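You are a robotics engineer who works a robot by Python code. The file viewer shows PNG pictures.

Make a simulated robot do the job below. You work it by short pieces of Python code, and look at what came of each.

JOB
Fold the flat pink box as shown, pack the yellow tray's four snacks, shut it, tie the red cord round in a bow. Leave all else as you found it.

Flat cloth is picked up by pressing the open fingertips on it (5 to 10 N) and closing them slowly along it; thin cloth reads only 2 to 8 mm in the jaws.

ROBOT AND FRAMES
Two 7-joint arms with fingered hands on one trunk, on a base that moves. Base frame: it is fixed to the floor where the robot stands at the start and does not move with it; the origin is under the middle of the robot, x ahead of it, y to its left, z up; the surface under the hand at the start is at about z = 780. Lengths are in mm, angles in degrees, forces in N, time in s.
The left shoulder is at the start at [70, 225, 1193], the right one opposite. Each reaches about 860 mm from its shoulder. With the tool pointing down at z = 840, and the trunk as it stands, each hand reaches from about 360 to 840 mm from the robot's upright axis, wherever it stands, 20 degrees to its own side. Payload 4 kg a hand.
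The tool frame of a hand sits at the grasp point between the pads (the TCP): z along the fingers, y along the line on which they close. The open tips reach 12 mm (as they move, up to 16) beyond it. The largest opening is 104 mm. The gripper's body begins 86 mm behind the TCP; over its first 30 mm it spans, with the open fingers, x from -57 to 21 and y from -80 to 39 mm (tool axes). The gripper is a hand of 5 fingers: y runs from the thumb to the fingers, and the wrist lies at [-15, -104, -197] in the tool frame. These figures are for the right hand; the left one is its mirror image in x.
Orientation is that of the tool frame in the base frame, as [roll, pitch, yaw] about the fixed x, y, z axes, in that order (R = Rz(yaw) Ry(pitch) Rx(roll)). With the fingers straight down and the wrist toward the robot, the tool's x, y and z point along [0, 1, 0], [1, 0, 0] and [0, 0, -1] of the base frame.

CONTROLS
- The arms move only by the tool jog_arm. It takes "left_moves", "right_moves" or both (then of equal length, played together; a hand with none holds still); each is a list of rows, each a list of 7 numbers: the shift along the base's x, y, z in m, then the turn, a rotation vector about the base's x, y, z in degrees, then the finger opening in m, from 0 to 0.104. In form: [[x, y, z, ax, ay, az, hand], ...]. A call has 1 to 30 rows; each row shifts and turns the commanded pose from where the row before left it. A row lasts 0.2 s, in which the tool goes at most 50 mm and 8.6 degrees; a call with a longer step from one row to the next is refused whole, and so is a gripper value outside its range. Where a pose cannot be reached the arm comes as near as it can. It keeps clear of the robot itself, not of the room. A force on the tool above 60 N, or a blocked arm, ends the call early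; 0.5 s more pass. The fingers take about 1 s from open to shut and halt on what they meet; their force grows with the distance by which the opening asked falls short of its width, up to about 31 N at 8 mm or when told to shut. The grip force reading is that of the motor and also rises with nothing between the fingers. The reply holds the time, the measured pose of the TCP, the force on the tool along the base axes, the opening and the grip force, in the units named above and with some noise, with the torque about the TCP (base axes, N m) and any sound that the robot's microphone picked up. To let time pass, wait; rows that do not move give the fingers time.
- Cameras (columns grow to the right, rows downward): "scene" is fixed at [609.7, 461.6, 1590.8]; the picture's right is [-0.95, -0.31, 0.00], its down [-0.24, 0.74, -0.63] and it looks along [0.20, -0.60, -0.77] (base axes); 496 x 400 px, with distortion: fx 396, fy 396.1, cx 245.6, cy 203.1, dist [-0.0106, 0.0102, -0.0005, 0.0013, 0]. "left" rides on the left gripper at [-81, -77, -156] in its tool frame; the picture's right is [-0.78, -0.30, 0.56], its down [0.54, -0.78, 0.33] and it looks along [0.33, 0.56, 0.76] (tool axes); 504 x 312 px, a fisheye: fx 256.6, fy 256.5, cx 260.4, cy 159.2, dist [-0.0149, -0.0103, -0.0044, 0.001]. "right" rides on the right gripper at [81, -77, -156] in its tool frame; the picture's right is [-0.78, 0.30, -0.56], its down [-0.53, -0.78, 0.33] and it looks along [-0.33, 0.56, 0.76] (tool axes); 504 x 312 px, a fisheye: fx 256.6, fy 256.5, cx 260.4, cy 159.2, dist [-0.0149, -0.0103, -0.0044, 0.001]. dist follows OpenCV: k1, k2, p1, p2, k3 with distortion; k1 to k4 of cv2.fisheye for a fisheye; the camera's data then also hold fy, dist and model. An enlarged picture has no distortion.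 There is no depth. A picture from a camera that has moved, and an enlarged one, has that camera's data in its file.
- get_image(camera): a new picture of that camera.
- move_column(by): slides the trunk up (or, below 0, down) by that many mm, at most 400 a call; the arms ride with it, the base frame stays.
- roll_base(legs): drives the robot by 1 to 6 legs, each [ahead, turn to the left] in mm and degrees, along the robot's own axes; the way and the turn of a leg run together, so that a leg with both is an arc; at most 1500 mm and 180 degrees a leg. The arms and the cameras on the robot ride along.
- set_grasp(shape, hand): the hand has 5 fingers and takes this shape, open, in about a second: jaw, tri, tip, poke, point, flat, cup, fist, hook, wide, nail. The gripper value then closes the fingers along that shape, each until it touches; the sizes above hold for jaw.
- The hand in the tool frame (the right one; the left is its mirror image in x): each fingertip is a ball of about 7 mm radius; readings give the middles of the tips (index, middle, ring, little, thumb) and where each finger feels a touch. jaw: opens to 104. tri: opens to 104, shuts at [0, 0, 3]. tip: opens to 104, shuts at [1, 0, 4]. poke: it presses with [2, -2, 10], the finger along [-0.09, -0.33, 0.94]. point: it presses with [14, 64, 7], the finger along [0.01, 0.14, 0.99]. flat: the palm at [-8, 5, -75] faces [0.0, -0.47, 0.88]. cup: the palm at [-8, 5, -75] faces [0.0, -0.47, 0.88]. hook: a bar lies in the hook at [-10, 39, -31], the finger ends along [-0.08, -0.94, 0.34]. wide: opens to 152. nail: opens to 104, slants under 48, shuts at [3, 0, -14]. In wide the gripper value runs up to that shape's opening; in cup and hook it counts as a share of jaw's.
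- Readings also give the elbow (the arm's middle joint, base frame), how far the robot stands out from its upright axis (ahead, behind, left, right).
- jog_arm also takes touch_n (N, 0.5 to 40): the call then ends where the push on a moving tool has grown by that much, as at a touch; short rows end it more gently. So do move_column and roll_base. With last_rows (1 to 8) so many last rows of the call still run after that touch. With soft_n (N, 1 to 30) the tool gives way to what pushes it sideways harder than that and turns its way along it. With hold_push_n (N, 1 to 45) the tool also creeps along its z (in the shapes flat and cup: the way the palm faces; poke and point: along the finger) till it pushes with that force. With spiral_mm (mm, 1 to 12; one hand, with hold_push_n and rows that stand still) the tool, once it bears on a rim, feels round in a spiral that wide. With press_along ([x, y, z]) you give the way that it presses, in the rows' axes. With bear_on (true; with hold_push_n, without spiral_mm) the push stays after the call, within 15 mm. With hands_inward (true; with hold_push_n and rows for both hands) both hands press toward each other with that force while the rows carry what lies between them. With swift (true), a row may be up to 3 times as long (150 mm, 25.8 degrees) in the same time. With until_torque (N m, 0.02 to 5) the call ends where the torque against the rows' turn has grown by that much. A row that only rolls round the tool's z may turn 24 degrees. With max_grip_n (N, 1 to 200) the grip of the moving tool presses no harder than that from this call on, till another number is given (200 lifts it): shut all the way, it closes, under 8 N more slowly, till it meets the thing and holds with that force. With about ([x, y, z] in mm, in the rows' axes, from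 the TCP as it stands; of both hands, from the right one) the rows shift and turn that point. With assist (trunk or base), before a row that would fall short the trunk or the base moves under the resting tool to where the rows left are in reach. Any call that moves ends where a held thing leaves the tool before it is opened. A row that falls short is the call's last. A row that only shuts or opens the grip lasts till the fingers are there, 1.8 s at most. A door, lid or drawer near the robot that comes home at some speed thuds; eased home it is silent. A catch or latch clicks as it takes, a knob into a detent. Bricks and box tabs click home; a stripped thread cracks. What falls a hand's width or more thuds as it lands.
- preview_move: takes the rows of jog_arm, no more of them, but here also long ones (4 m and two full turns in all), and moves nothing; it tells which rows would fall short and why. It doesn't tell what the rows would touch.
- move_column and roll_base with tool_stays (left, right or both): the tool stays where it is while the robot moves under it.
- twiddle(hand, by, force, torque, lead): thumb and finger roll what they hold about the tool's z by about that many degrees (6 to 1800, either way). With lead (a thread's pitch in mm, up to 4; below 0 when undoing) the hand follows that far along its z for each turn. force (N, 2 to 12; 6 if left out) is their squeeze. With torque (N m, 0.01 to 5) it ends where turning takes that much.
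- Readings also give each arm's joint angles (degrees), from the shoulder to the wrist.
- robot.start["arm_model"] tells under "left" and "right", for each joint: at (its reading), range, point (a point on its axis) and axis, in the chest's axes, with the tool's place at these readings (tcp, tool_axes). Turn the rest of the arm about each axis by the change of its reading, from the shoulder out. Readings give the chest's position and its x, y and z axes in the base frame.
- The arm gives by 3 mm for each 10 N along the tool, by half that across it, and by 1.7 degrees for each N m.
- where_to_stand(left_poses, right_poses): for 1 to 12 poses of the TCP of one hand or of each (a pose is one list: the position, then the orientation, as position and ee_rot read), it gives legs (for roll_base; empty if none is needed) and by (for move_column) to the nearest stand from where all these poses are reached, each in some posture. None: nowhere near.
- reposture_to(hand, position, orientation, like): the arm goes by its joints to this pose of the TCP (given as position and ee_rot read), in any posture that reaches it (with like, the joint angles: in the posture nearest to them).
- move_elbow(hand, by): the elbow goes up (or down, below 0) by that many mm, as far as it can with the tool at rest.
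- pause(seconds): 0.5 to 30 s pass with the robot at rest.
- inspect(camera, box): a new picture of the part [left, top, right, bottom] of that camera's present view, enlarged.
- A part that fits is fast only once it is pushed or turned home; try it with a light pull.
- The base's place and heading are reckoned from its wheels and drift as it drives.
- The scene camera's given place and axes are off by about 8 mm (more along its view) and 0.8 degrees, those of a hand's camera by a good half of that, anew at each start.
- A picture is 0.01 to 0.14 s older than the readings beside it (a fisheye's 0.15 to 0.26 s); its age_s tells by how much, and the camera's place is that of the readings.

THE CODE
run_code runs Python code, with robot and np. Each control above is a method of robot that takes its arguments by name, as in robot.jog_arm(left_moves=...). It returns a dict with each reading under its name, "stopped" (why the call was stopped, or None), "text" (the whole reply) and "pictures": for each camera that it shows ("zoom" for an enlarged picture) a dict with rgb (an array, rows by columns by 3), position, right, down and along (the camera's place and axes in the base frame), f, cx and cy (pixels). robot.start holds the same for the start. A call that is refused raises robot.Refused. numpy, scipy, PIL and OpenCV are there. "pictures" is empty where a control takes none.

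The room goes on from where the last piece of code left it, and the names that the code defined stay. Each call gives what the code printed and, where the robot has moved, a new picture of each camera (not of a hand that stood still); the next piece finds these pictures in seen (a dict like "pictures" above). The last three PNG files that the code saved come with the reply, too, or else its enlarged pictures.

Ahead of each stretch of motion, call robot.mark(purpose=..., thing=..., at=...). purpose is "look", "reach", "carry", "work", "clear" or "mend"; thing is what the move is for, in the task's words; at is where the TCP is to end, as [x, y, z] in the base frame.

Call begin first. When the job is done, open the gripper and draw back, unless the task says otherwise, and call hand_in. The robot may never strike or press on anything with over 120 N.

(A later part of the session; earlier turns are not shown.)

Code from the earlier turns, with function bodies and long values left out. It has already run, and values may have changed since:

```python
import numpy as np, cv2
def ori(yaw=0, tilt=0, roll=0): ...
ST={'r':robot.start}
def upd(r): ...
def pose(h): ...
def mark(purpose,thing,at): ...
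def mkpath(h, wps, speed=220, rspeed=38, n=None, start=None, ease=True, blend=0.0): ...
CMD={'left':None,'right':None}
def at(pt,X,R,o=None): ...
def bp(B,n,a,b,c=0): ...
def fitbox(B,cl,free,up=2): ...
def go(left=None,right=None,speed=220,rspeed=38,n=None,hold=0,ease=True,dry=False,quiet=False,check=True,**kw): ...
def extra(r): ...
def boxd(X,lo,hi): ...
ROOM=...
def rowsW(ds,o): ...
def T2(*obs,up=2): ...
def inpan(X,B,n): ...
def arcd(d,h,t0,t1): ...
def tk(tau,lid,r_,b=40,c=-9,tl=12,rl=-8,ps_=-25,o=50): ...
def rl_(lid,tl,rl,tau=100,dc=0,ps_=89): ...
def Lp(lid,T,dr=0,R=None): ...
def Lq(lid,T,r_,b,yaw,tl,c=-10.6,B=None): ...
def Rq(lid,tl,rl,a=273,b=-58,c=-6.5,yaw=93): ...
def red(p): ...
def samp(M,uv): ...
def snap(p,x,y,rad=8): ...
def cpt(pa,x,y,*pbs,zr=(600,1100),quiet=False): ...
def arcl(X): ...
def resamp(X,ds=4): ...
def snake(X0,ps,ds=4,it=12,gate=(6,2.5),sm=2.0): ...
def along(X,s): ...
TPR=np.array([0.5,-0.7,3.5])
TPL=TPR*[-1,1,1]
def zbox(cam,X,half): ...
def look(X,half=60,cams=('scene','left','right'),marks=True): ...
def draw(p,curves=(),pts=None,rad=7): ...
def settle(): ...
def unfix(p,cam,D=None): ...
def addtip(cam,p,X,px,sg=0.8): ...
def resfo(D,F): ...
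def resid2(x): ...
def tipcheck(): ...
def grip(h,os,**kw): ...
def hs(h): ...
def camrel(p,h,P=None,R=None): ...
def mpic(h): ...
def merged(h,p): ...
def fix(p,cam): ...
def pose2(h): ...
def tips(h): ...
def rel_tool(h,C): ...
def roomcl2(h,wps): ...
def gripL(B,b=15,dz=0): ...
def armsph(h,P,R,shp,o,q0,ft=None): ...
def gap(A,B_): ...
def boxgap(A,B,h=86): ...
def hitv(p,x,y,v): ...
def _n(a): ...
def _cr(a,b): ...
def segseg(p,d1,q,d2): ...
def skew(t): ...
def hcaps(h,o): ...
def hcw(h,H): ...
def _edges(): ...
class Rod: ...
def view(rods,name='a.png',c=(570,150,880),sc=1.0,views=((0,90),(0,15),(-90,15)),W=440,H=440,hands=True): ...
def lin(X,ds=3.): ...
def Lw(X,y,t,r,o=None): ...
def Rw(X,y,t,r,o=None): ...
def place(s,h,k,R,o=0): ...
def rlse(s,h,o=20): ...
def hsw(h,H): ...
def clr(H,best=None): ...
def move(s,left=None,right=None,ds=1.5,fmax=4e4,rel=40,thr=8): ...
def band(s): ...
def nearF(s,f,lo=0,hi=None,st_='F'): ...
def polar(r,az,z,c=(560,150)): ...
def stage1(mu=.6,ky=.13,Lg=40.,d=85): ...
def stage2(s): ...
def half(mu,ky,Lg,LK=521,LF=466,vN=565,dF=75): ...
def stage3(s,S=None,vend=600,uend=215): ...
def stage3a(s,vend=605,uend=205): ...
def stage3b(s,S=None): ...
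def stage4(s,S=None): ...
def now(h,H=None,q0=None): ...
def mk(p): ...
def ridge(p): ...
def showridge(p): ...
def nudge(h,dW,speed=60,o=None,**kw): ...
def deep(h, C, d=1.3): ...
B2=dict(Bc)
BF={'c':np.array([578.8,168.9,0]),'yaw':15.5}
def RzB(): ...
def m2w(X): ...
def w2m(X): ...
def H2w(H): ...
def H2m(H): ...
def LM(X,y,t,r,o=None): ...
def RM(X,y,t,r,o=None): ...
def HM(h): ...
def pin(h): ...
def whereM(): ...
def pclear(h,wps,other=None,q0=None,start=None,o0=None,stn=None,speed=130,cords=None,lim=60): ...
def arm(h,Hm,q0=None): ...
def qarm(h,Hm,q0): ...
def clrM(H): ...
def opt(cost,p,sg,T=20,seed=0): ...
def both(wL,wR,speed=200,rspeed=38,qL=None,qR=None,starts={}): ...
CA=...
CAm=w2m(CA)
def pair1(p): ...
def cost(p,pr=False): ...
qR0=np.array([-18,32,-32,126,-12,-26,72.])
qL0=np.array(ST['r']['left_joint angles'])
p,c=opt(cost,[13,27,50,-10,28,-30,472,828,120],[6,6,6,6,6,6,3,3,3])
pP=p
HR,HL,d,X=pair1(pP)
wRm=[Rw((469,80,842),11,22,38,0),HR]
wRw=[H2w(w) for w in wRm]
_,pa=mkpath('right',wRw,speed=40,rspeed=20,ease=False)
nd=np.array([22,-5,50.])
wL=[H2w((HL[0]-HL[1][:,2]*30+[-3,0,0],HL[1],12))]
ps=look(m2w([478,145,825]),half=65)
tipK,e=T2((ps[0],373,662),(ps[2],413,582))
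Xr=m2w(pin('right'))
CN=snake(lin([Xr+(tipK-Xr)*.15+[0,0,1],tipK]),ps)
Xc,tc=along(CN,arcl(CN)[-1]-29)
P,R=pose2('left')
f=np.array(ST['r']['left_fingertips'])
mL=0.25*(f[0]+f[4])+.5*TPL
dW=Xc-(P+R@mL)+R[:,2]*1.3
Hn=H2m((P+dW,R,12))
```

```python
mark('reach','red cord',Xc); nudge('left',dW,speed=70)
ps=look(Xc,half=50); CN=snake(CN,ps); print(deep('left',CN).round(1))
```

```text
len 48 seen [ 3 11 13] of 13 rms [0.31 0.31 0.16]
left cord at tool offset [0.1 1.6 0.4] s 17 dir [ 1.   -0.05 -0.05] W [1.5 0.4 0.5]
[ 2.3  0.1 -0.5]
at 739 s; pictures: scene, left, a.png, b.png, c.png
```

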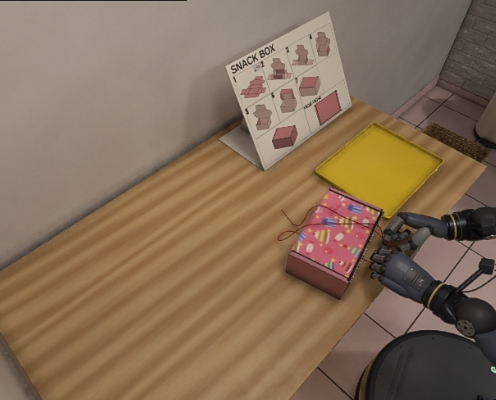

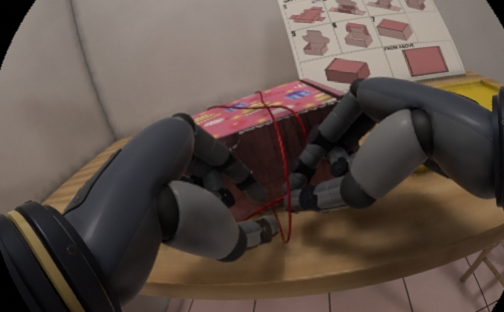

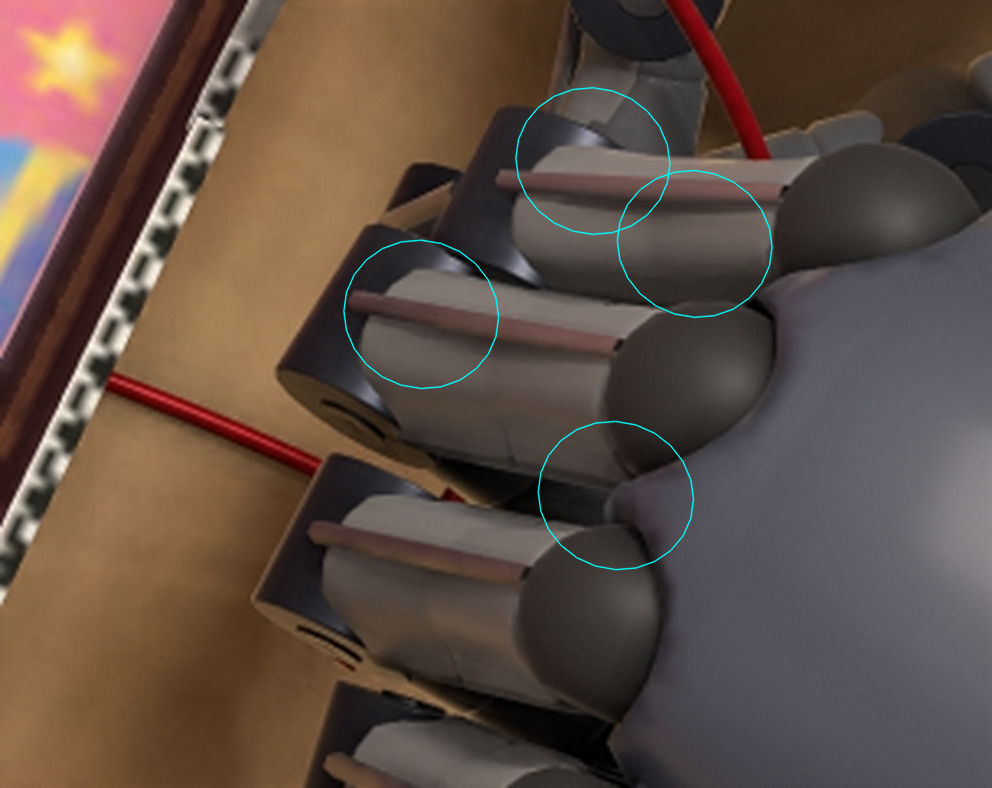

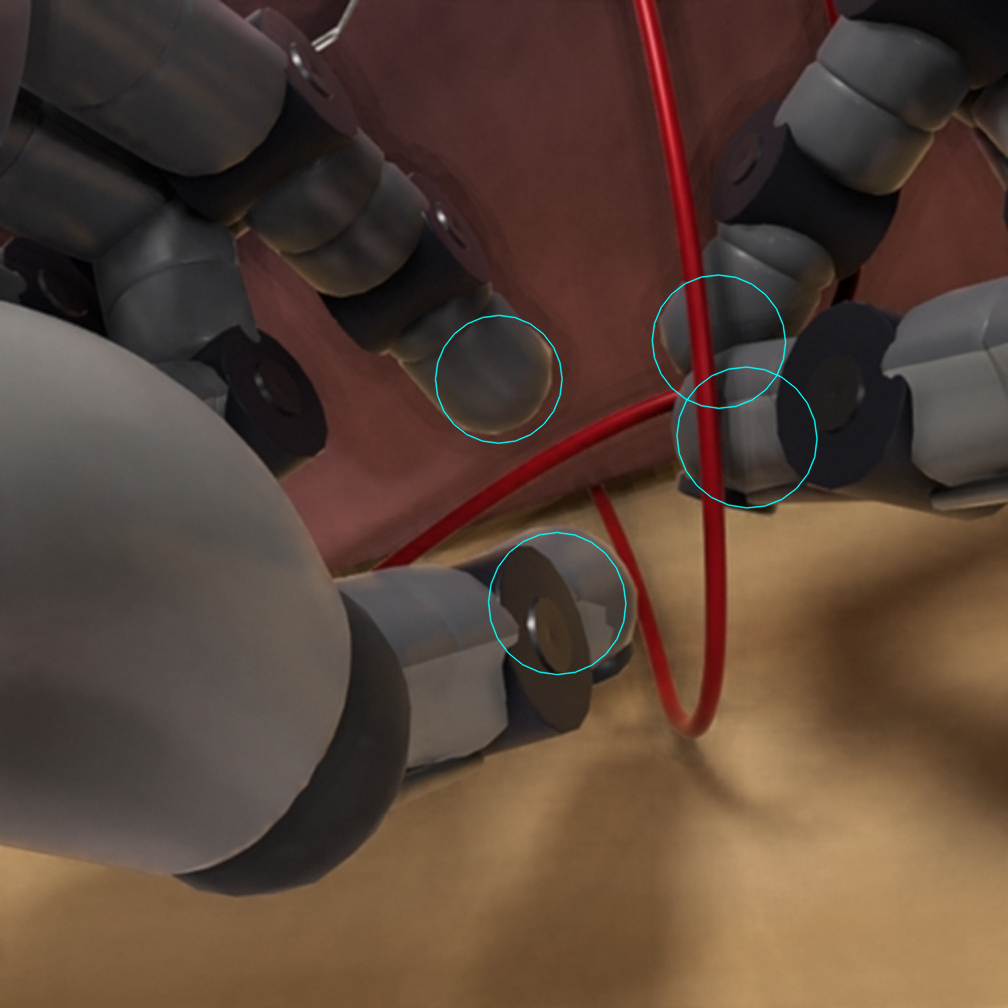

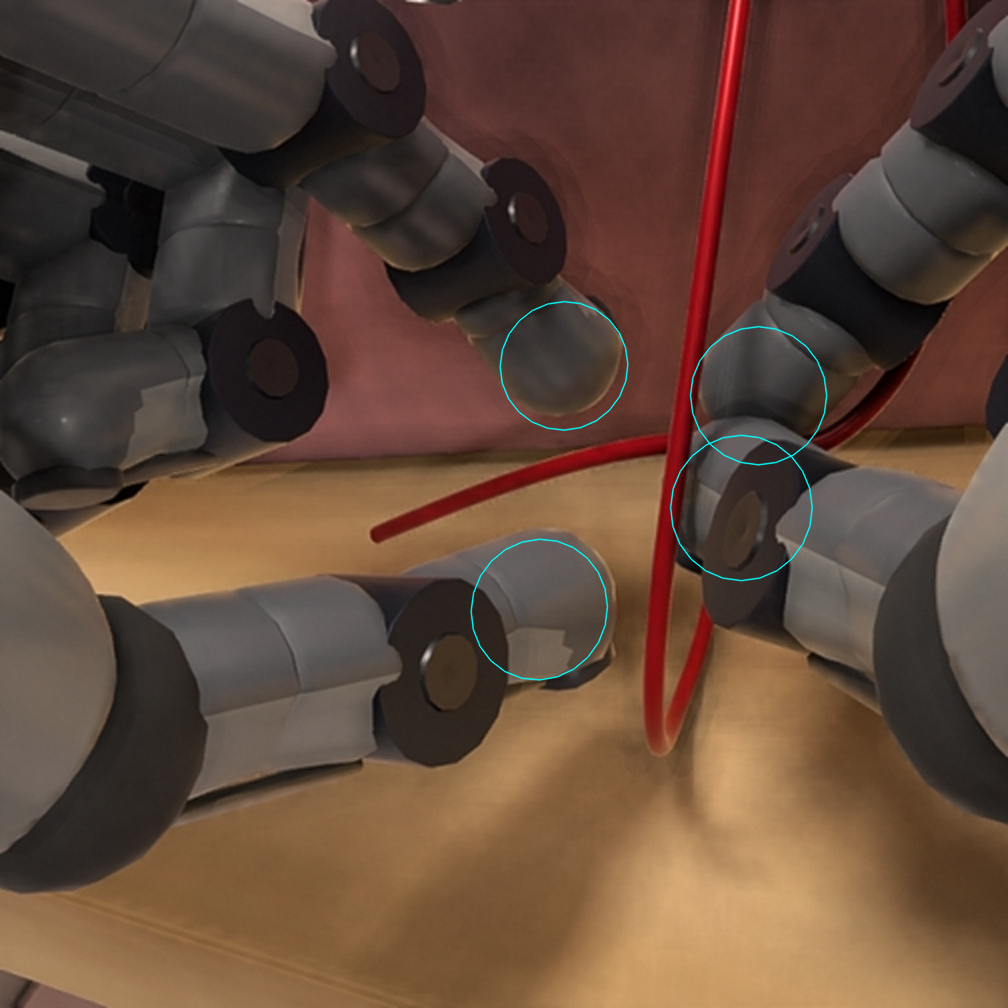

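```python
P,R=pose2('left'); d=np.array([2.3,.1,-.5])+R[:,2]*.6
upd(robot.jog_arm(left_moves=rowsW([d],12))); CMD['left']=(CMD['left'][0]+d,CMD['left'][1])
grip('left',[7,3,0,0],max_grip_n=4); ps=look(Xc,half=45,cams=('left','right'),marks=False)
```

```text
>>  Lmean [ 0.07 -0.16 -0.13] | Rmean [ 0.03 -0.02  0.09]
left w 0.1 g 4.0 [-3.   3.4  4.1] [-0.6 -4.2  3.8] d 8.0
at 742 s; pictures: scene, left, b.png, c.png
```

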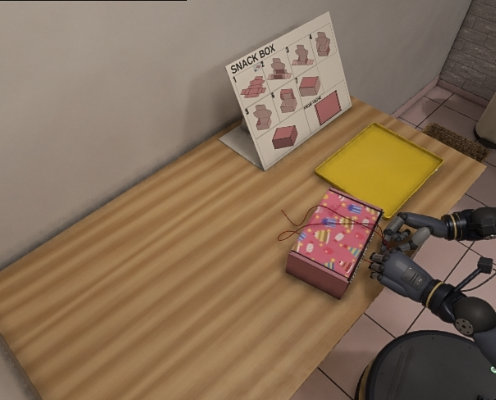

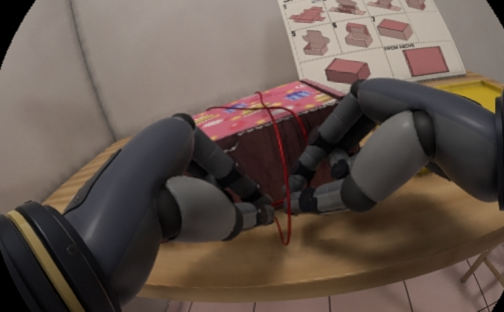

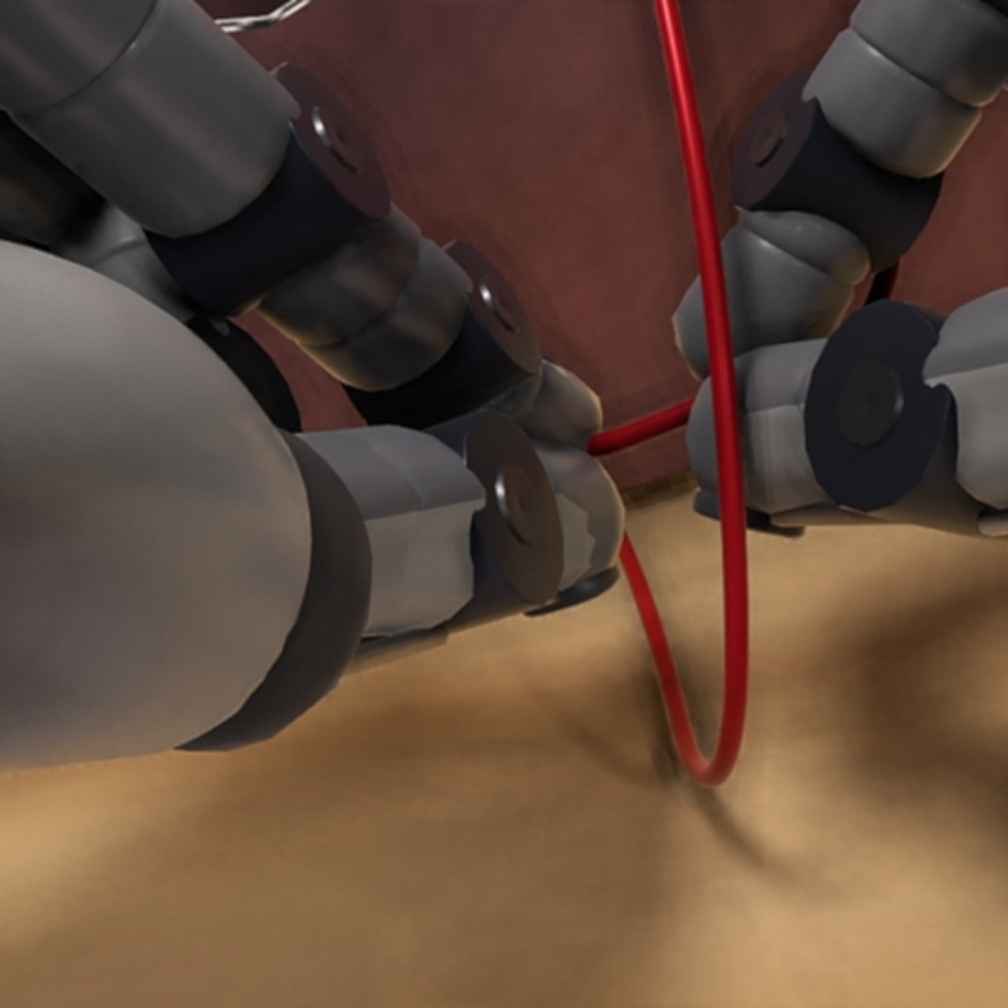

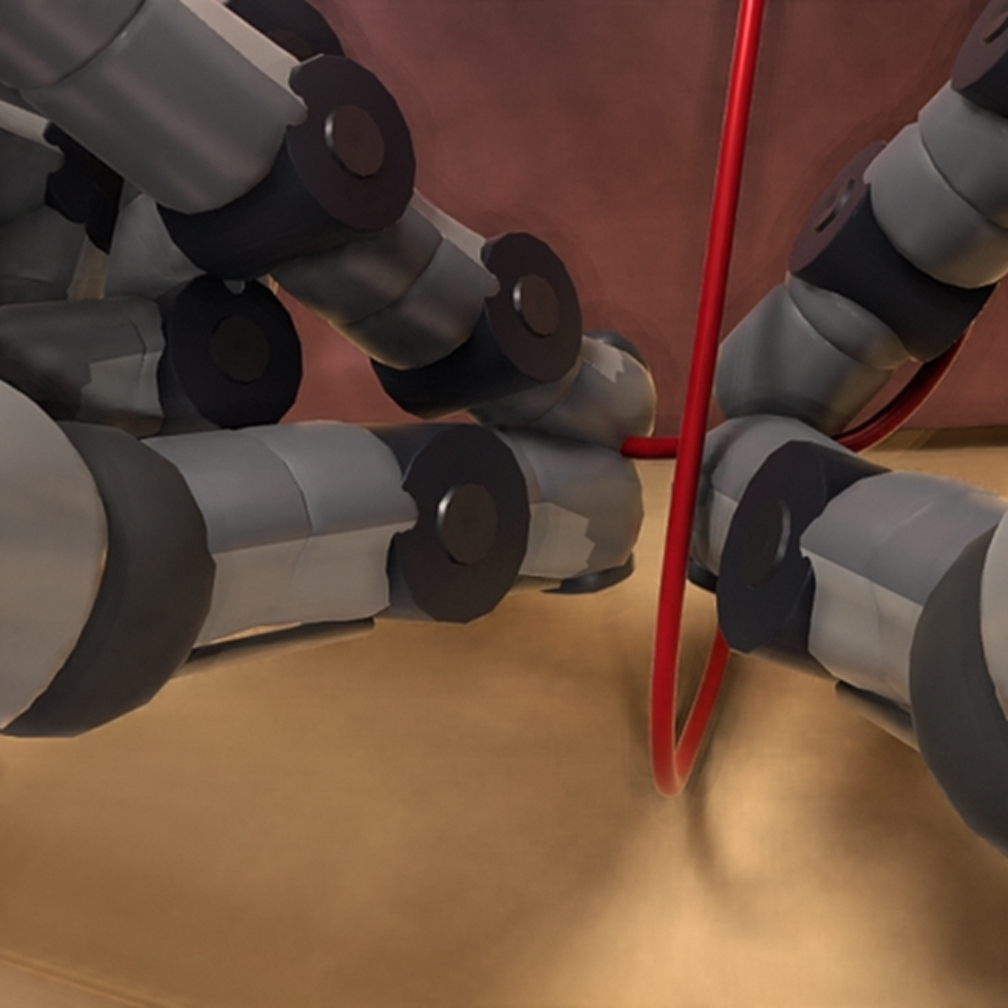

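```python
dcord=m2w(pin('left'))-m2w(pin('right')); dcord/=_n(dcord)
r=upd(robot.jog_arm(left_moves=rowsW([dcord*1.3,[0,0,0],[0,0,0],[0,0,0],[0,0,0]],0))); extra(r); CMD['left']=(CMD['left'][0]+dcord*1.3,CMD['left'][1]); hs('left'); hs('right')
print([l for l in r['text'].split('\n') if 'touch' in l])
```

```text
>>  Lmean [-0.13 -0.85  0.24] | Rmean [0.08 0.65 0.02]
left w 0.1 g 4.2 [-3.   3.4  4.1] [-0.7 -3.7  3.7] d 7.5
right w 5.6 g 4.1 [1.7 4.8 4. ] [ 0.1 -7.4  2.7] d 12.4
[]
at 743 s; pictures: scene
```

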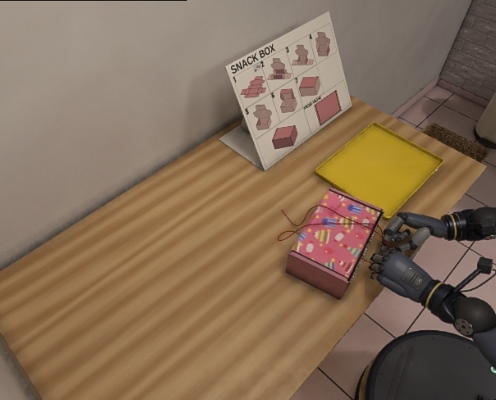

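```python
r=upd(robot.jog_arm(left_moves=rowsW([dcord*1.7,[0,0,0],[0,0,0],[0,0,0],[0,0,0]],0))); extra(r); CMD['left']=(CMD['left'][0]+dcord*1.7,CMD['left'][1]); hs('left'); hs('right'); print(r['text'][:1500])
```

```text
>>  Lmean [ 0.13 -1.04  0.1 ] | Rmean [-0.25  1.08 -0.18]
left w 0.1 g 3.6 [-3.   3.4  4.1] [-0.7 -3.7  3.7] d 7.5
right w 5.6 g 4.0 [1.7 4.8 4. ] [ 0.1 -7.4  2.7] d 12.4
time: 744.5
left_position: [491.3, -85.6, 816.6]
left_ee_rot: [145.4, 22.7, 66.5]
left_ft_force: [0.0, 0.0, 0.4]
left_mean force: [-0.34, -0.99, 0.1]
left_moment: [0.0, -0.01, 0.01]
left_gripper_width: 0.1
left_grasp_force: 3.6
left_shape: tip
left_fingertips: [[-3.0, 3.4, 4.1], [8.6, -2.1, -55.2], [25.4, -5.7, -62.0], [36.9, -6.1, -67.8], [-0.7, -3.7, 3.7]]
left_joint angles: [-26.9, 1.9, -28.1, 121.4, -21.9, -23.7, 35.1]
left_elbow: [79.9, 226.5, 892.6]
right_position: [479.1, -114.3, 822.0]
right_ee_rot: [150.2, -51.4, 89.3]
right_ft_force: [1.1, 1.0, 0.6]
right_mean force: [0.25, 1.08, -0.18]
right_moment: [0.03, 0.01, -0.03]
right_gripper_width: 5.6
right_grasp_force: 4.0
right_shape: tip
right_fingertips: [[1.7, 4.8, 4.0], [-9.4, -2.9, -54.6], [-24.9, -5.9, -63.4], [-37.7, -7.3, -68.1], [0.1, -7.4, 2.7]]
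right_joint angles: [-23.9, 20.7, -26.4, 121.6, -9.4, -15.9, 69.9]
right_elbow: [0.7, -329.8, 902.3]
left joints allow a turn about the tool's z of: [160.0, -10.0]
trunk travel left (down, up): [-688.0, 252.0]
robot x, y, heading: [103.3, -10.7, -10.5]
stands out: [421.0, 270.0, 308.0, 405.0]
chest position: [100.9, -10.2, 1193.1]
chest axes: [[0.9834, -0.1817, 0.0], [0.1817, 0.9834, 0.0], [0.0, 0.0, 1.0]]
at 745 s; pictures: scene
```

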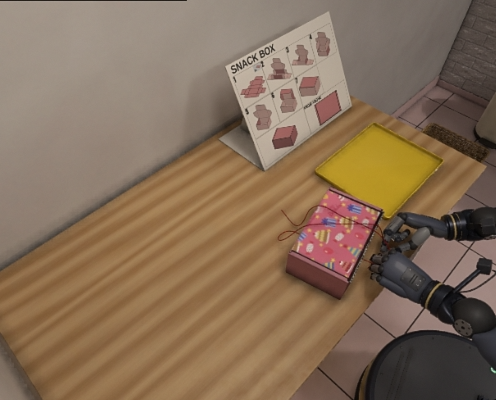

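```python
P,R=pose('right'); Rb=ori(40,12,38)
wR=[(P-R[:,2]*40,R,14),RM((462,45,885),18,15,35,14),RM((570,30,935),30,10,30,12),H2w(at(TPR,np.array([680,118,835])-Rb[:,2]*50,Rb,12))]
print(pclear('right',wR,other=now('left'),o0=14)); go(right=wR,dry=True); print(pclear('right',wR+[H2w(at(TPR,[680,118,835],Rb,12))],o0=14))
```

```text
({'table': (41, 'little'), 'tray': (47, 'little'), 'box': (11, 'thumb'), 'joint': (26, 'q4/4'), 'other': (34, 'index/index')}, array([ 48.,  31., -50.,  72.,  98., -50., -11.]), array([ 480., -254., 1006.]))
12 rows: every row is in reach
({'table': (41, 'little'), 'tray': (47, 'little'), 'box': (3, 'thumb'), 'joint': (26, 'q4/4')}, array([ 45.,  27., -51.,  71.,  95., -45., -12.]), array([ 471., -238.,  988.]))
at 745 s; pictures: scene
```

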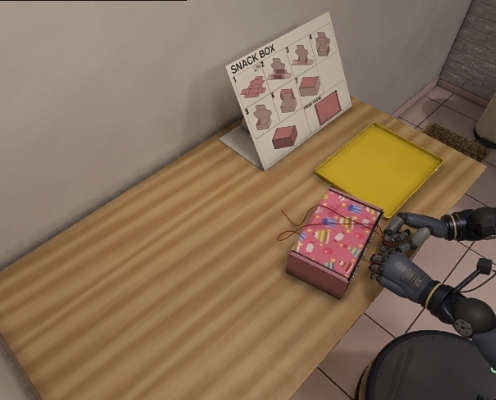

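```python
mark('clear','red cord',P-R[:,2]*40)
go(right=[(P,R,14)],n=2,quiet=True); go(right=wR[:1],speed=90,quiet=True); settle()
pQ=look(m2w([478,140,825]),half=60,marks=False); hs('left')
```

```text
left w 0.1 g 4.3 [-3.   3.4  4.1] [-0.7 -3.7  3.7] d 7.5
at 747 s; pictures: scene, right, a.png, b.png, c.png
```

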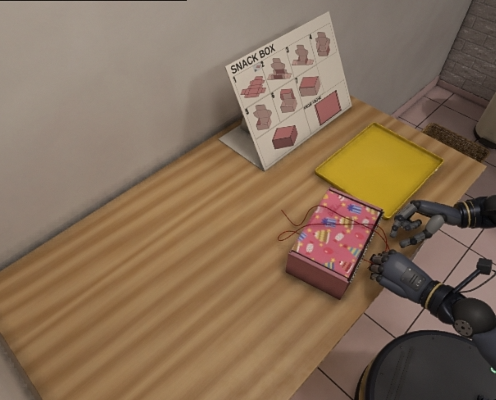

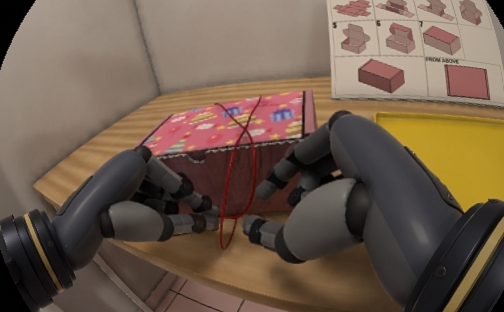

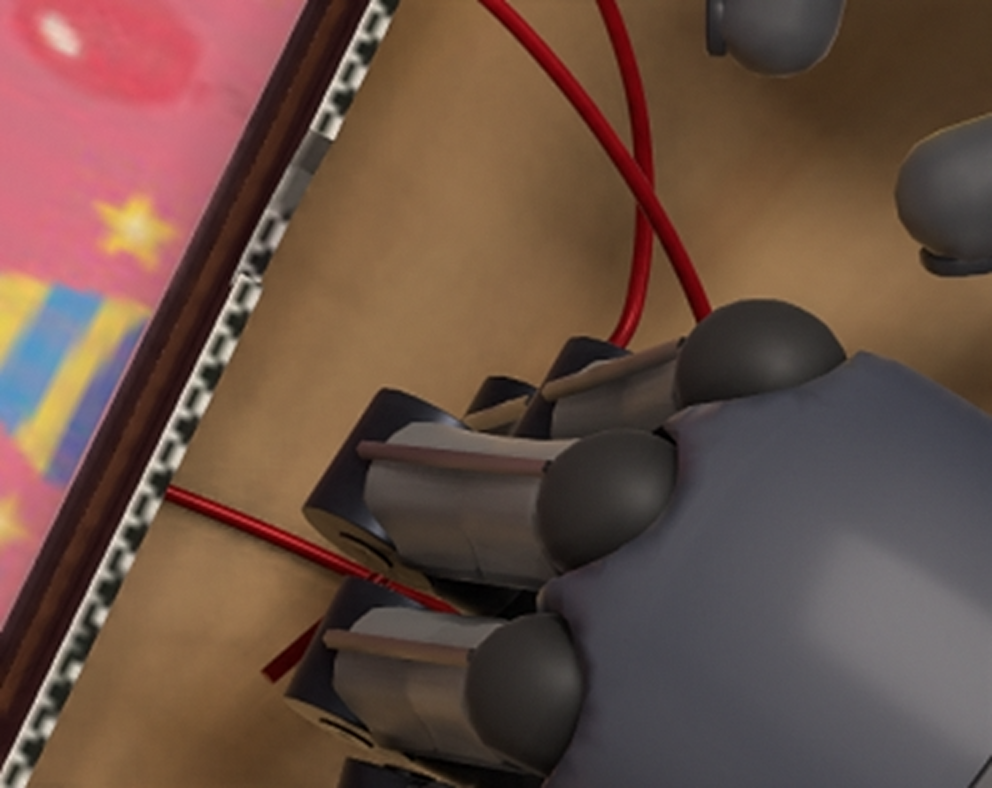

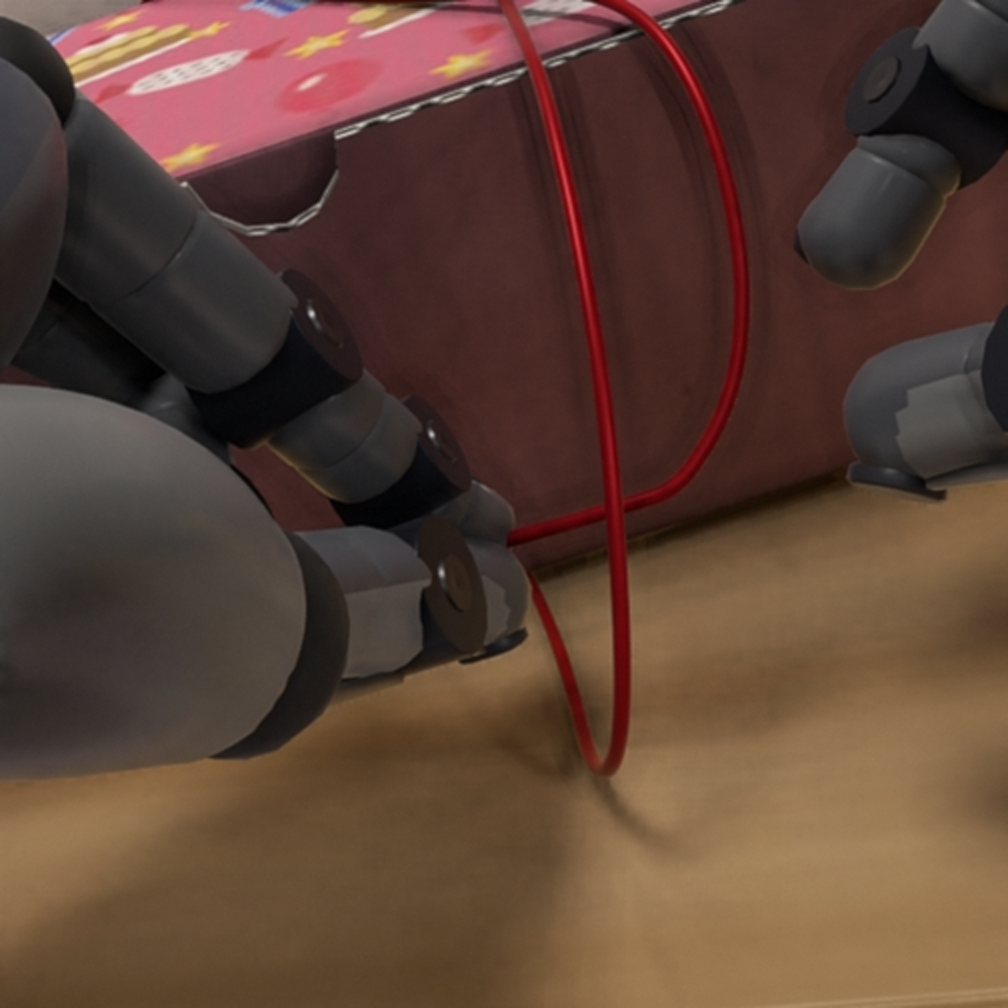

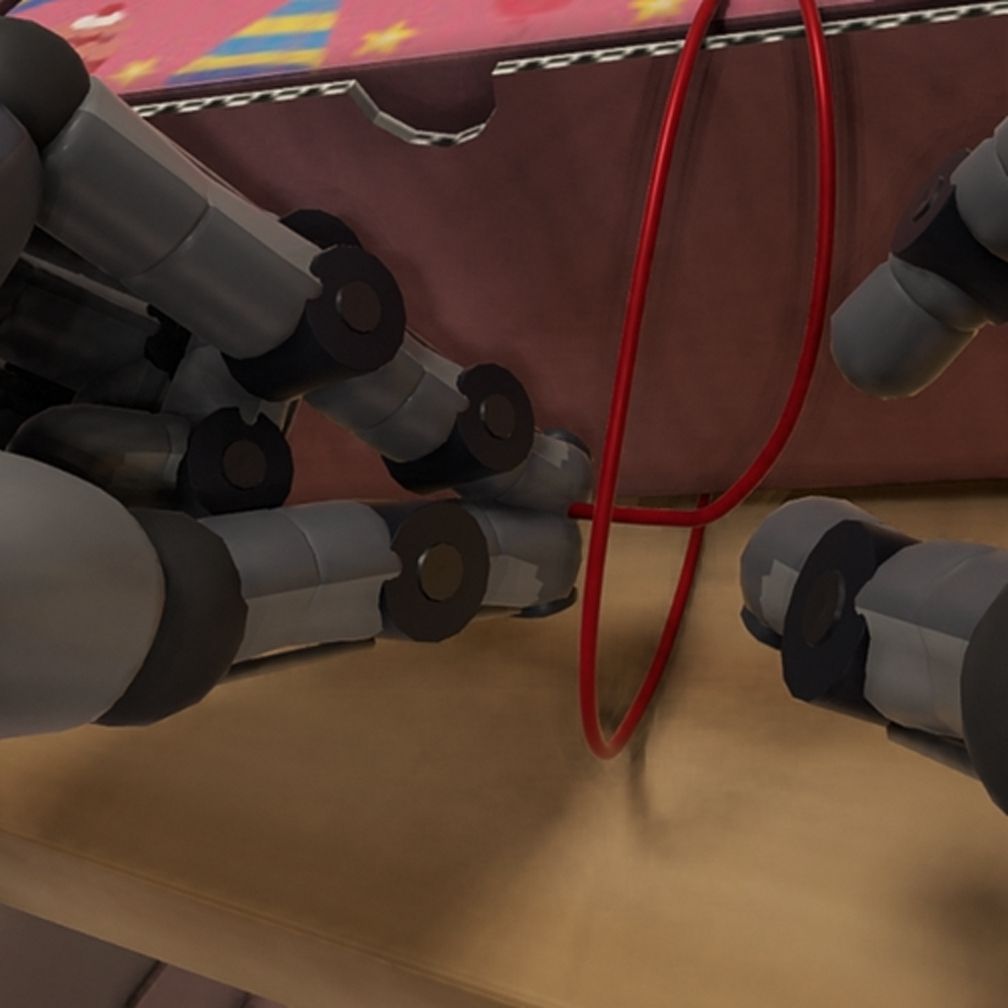

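```python
mark('reach','red cord',m2w((680,118,835)))
Rb=ori(52,8,35); wR=[RM((462,45,885),18,15,35,14),RM((570,25,935),32,10,30,12),RM((690,45,915),48,8,33,12)]
print(pclear('right',wR)); go(right=wR,speed=200); settle()
pA=look(m2w([685,120,830]),half=90,cams=('scene','right'))
wR=[H2w(at(TPR,np.array([682,115,835])-Rb[:,2]*42,Rb,12))]; print(pclear('right',wR))
```

```text
({'tray': (59, 'little'), 'box': (19, 'middle'), 'joint': (27, 'q4/4')}, array([ 56.,  33., -50.,  68., 102., -64., -18.]), array([ 501., -259., 1043.]))
R [714.6  88.8 919. ] ytr [63.2  7.9 32.8] F [-0.6 -0.2  0.1] w 10.3 g 0.0 el [ 503 -256 1047] q [ 56  33 -51  68 102 -65 -19]
({'sheet': (58, 'wrist'), 'box': (30, 'thumb')}, array([ 56.,  23., -52.,  55., 103., -64., -27.]), array([ 507., -202., 1030.]))
at 751 s; pictures: scene, right, a.png, c.png
```

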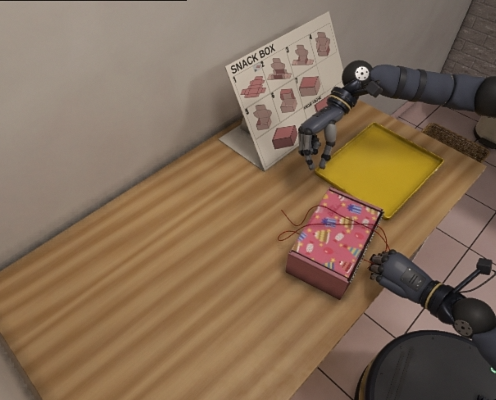

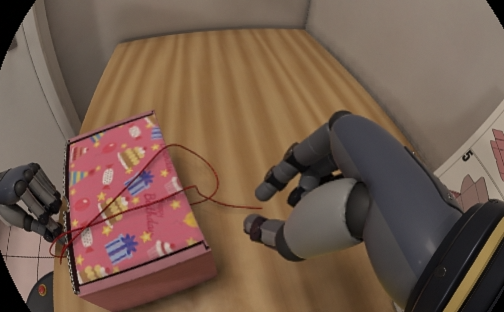

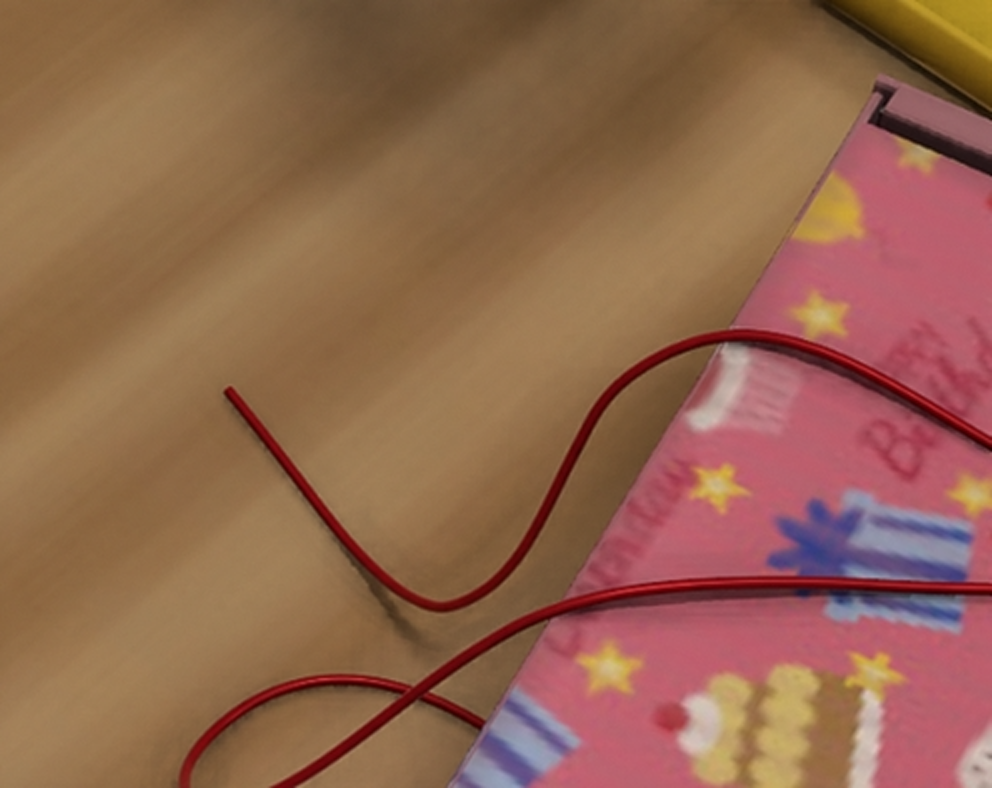

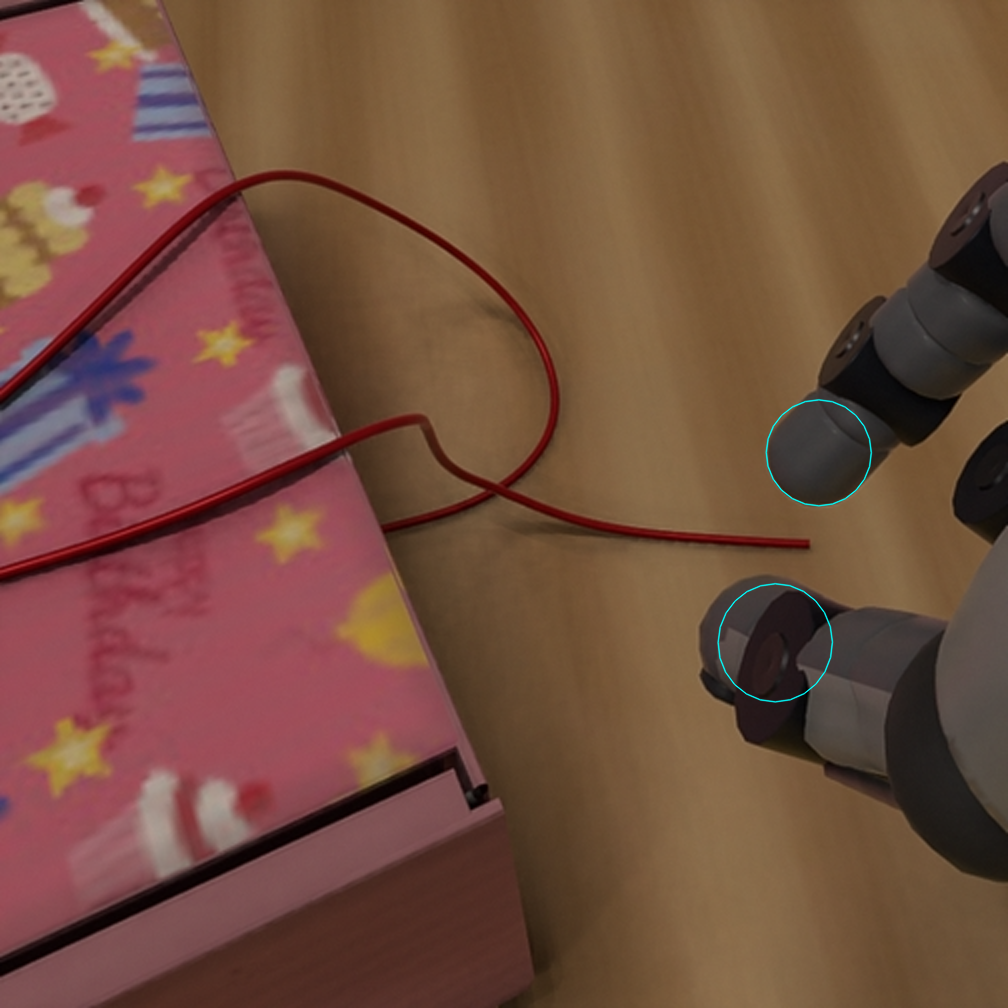

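```python
sA,rA=pA; X0=[T2((sA,*a),(rA,*b)) for a,b in[((730,335),(340,447)),((610,395),(420,420)),((520,560),(450,467)),((440,607),(510,495)),((228,388),(810,545))]]
for X,e in X0: print(w2m(X).round(1),np.round(e,1))
CT=snake(lin([X for X,e in X0]),pA,gate=(8,2.5),it=16); CTm=w2m(CT); sT=arcl(CT); print(np.c_[sT[-1]-sT,CTm][::2].round(0))
for p in pA: draw(p,[CT],pts=[])
```

```text
[647.7 116.6 868.4] [0.4 0.4]
[663.5 127.1 852.9] [0.3 0.3]
[670.1 140.1 814.8] [0.1 0.1]
[682.7 141.6 793.1] [0. 0.]
[742.9 106.9 779.9] [0.7 0.7]
len 164 seen [41 41] of 41 rms [0.34 0.13]
[[164. 648. 117. 869.]
 [156. 655. 120. 865.]
 [148. 660. 123. 860.]
 [141. 663. 126. 854.]
 [133. 665. 129. 847.]
 [124. 666. 132. 839.]
 [115. 667. 135. 831.]
 [106. 669. 138. 822.]
 [ 98. 671. 140. 814.]
 [ 89. 674. 142. 807.]
 [ 81. 678. 142. 800.]
 [ 74. 682. 142. 794.]
 [ 66. 687. 139. 789.]
 [ 59. 693. 136. 785.]
 [ 51. 699. 132. 782.]
 [ 42. 706. 128. 780.]
 [ 34. 714. 124. 779.]
 [ 25. 721. 120. 779.]
 [ 17. 728. 115. 779.]
 [  8. 736. 111. 779.]
 [  0. 743. 107. 779.]]
at 751 s; pictures: a.png, c.png
```

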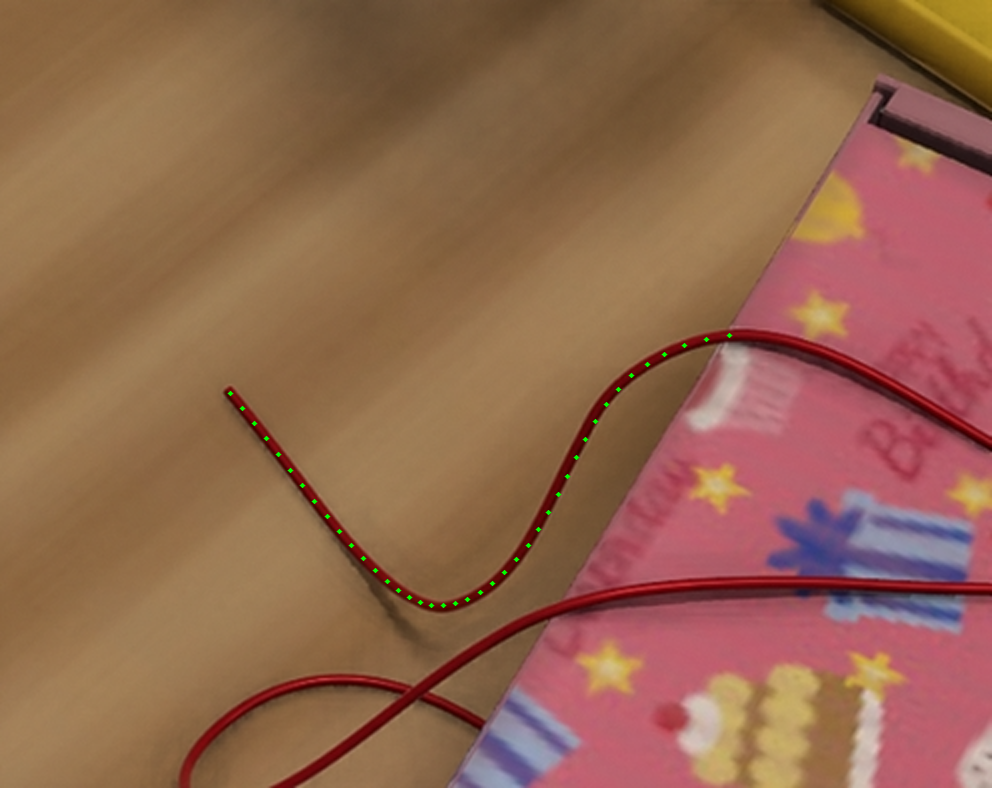

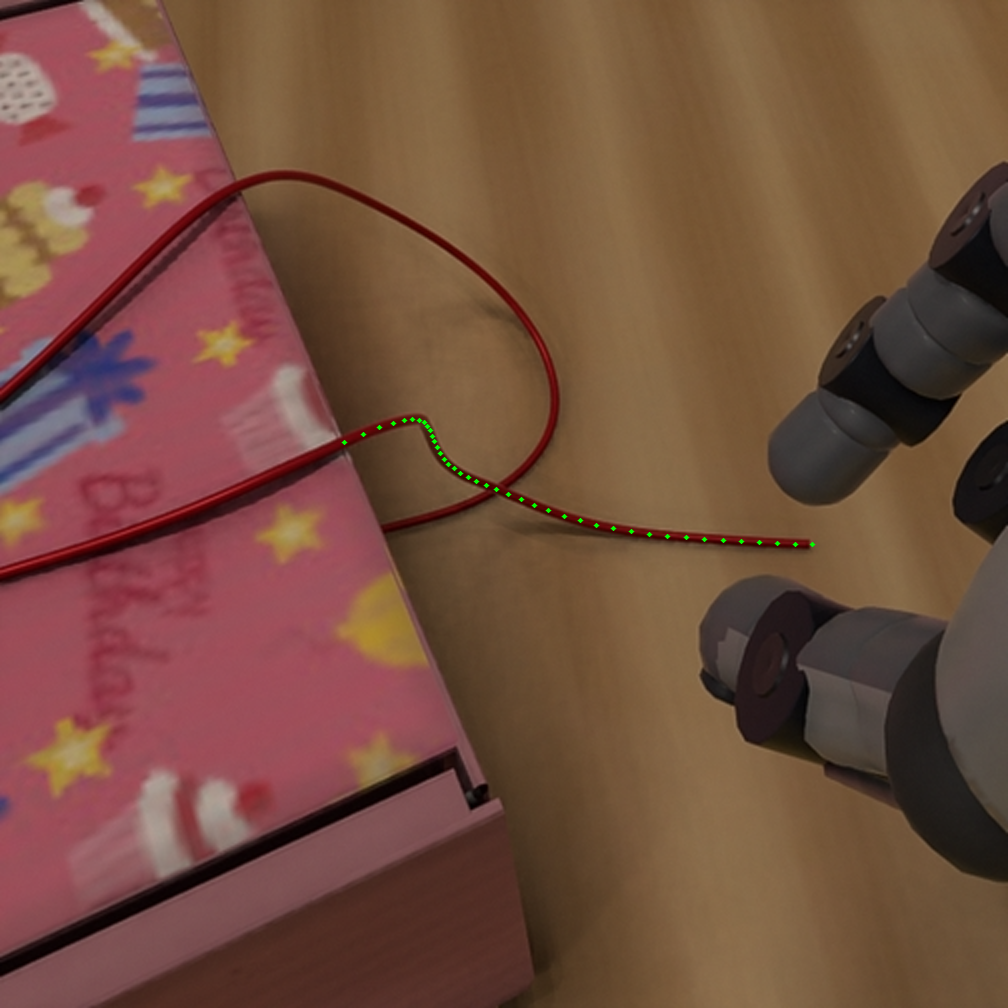

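```python
def ptat(C,dtip):
    X,t=along(C,arcl(C)[-1]-dtip); return X,t
CKb=w2m(snake(lin([m2w([655,155,782]),m2w([690,160,782]),m2w([705,185,795]),m2w([685,205,835]),m2w([652,180,868])]),pA,gate=(14,2.5),it=20)); print(CKb[::4].round(0))
qR=np.array(ST['r']['right_joint angles'])
def cost(p,pr=False):
    X,t=ptat(CTm,p[3]); H=Rw(X,*p[:3],11); b=clrM({'right':H}); a=qarm('right',H,qR); d=t@H[1]; n,S_,r=hsw('right',H)
    sh=(boxd(m2w(S_),*ROOM['sheet'])-r).min(); kc=(_n(S_[:,None]-CKb[None]).min(1)-r).min(); ang=np.degrees(np.arctan2(-d[0],d[2]))
    c=max(0,6-b['rbox'][0])*4+max(0,10-b['rtable'][0])*3+max(0,12-b['rtray'][0])*3+max(0,30-sh)*2+max(0,4-kc)*2+max(0,abs(d[1])-.12)*150+max(0,45-ang)*.6+a[1]*3+max(0,20-a[2])*2+abs(p[3]-88)*.15
    if pr: print(b,'sheet %.0f K %.0f ang %.0f'%(sh,kc,ang),X.round(1),d.round(2),a[0].round())
    return c
p,c=opt(cost,[60,10,30,88],[8,8,8,5],T=10); print(p.round(),c); cost(p,True); pF=p
```

```text
len 174 seen [41 43] of 43 rms [0.39 0.11]
[[655. 155. 780.]
 [675. 152. 780.]
 [692. 156. 780.]
 [703. 167. 781.]
 [706. 179. 789.]
 [701. 187. 802.]
 [693. 190. 818.]
 [682. 193. 832.]
 [672. 196. 843.]
 [664. 196. 852.]
 [655. 189. 862.]]
[71. 20. 27. 88.] 0.0031233283394746605
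{'rbox': (9.9, 'thumb'), 'rtable': (14.6, 'thumb'), 'rtray': (80.7, 'cuff')} sheet 79 K 23 ang 47 [674.4 141.7 805.6] [-0.74  0.04  0.68] [ 50.  15. -50.  46. 107. -64. -55.]
at 751 s; pictures: none, as the robot has not moved
```

```python
Xg,tg=ptat(CTm,88); Rb=ori(*pF[:3]); wR=[H2w(at(TPR,Xg-Rb[:,2]*60+[8,0,0],Rb,12)),H2w(at(TPR,Xg-Rb[:,2]*16+[6,0,2],Rb,12))]; print(pclear('right',wR))
go(right=wR,speed=120); settle()
ps=look(m2w(Xg),half=55,cams=('scene','right')); CT=snake(CT[4:30],ps+[rA]); dW=deep('right',CT); print(dW.round(1))
```

```text
({'table': (30, 'thumb'), 'sheet': (48, 'wrist'), 'box': (20, 'thumb')}, array([ 52.,  15., -49.,  45., 107., -66., -54.]), array([ 495., -161., 1007.]))
R [686.6 175.4 824.8] ytr [85.4 20.3 27.2] F [-0.2  0.2 -0.1] w 10.3 g 0.1 el [ 492 -159 1006] q [ 52  15 -48  45 106 -67 -54]
len 101 seen [26 19 26] of 26 rms [0.63 0.53 0.27]
right cord at tool offset [13.3 -5.6  8.5] s 44 dir [-0.52  0.14  0.84] W [-16.5  -1.   -2.7]
[-17.8  -0.7  -2.8]
at 753 s; pictures: scene, right, a.png, c.png
```

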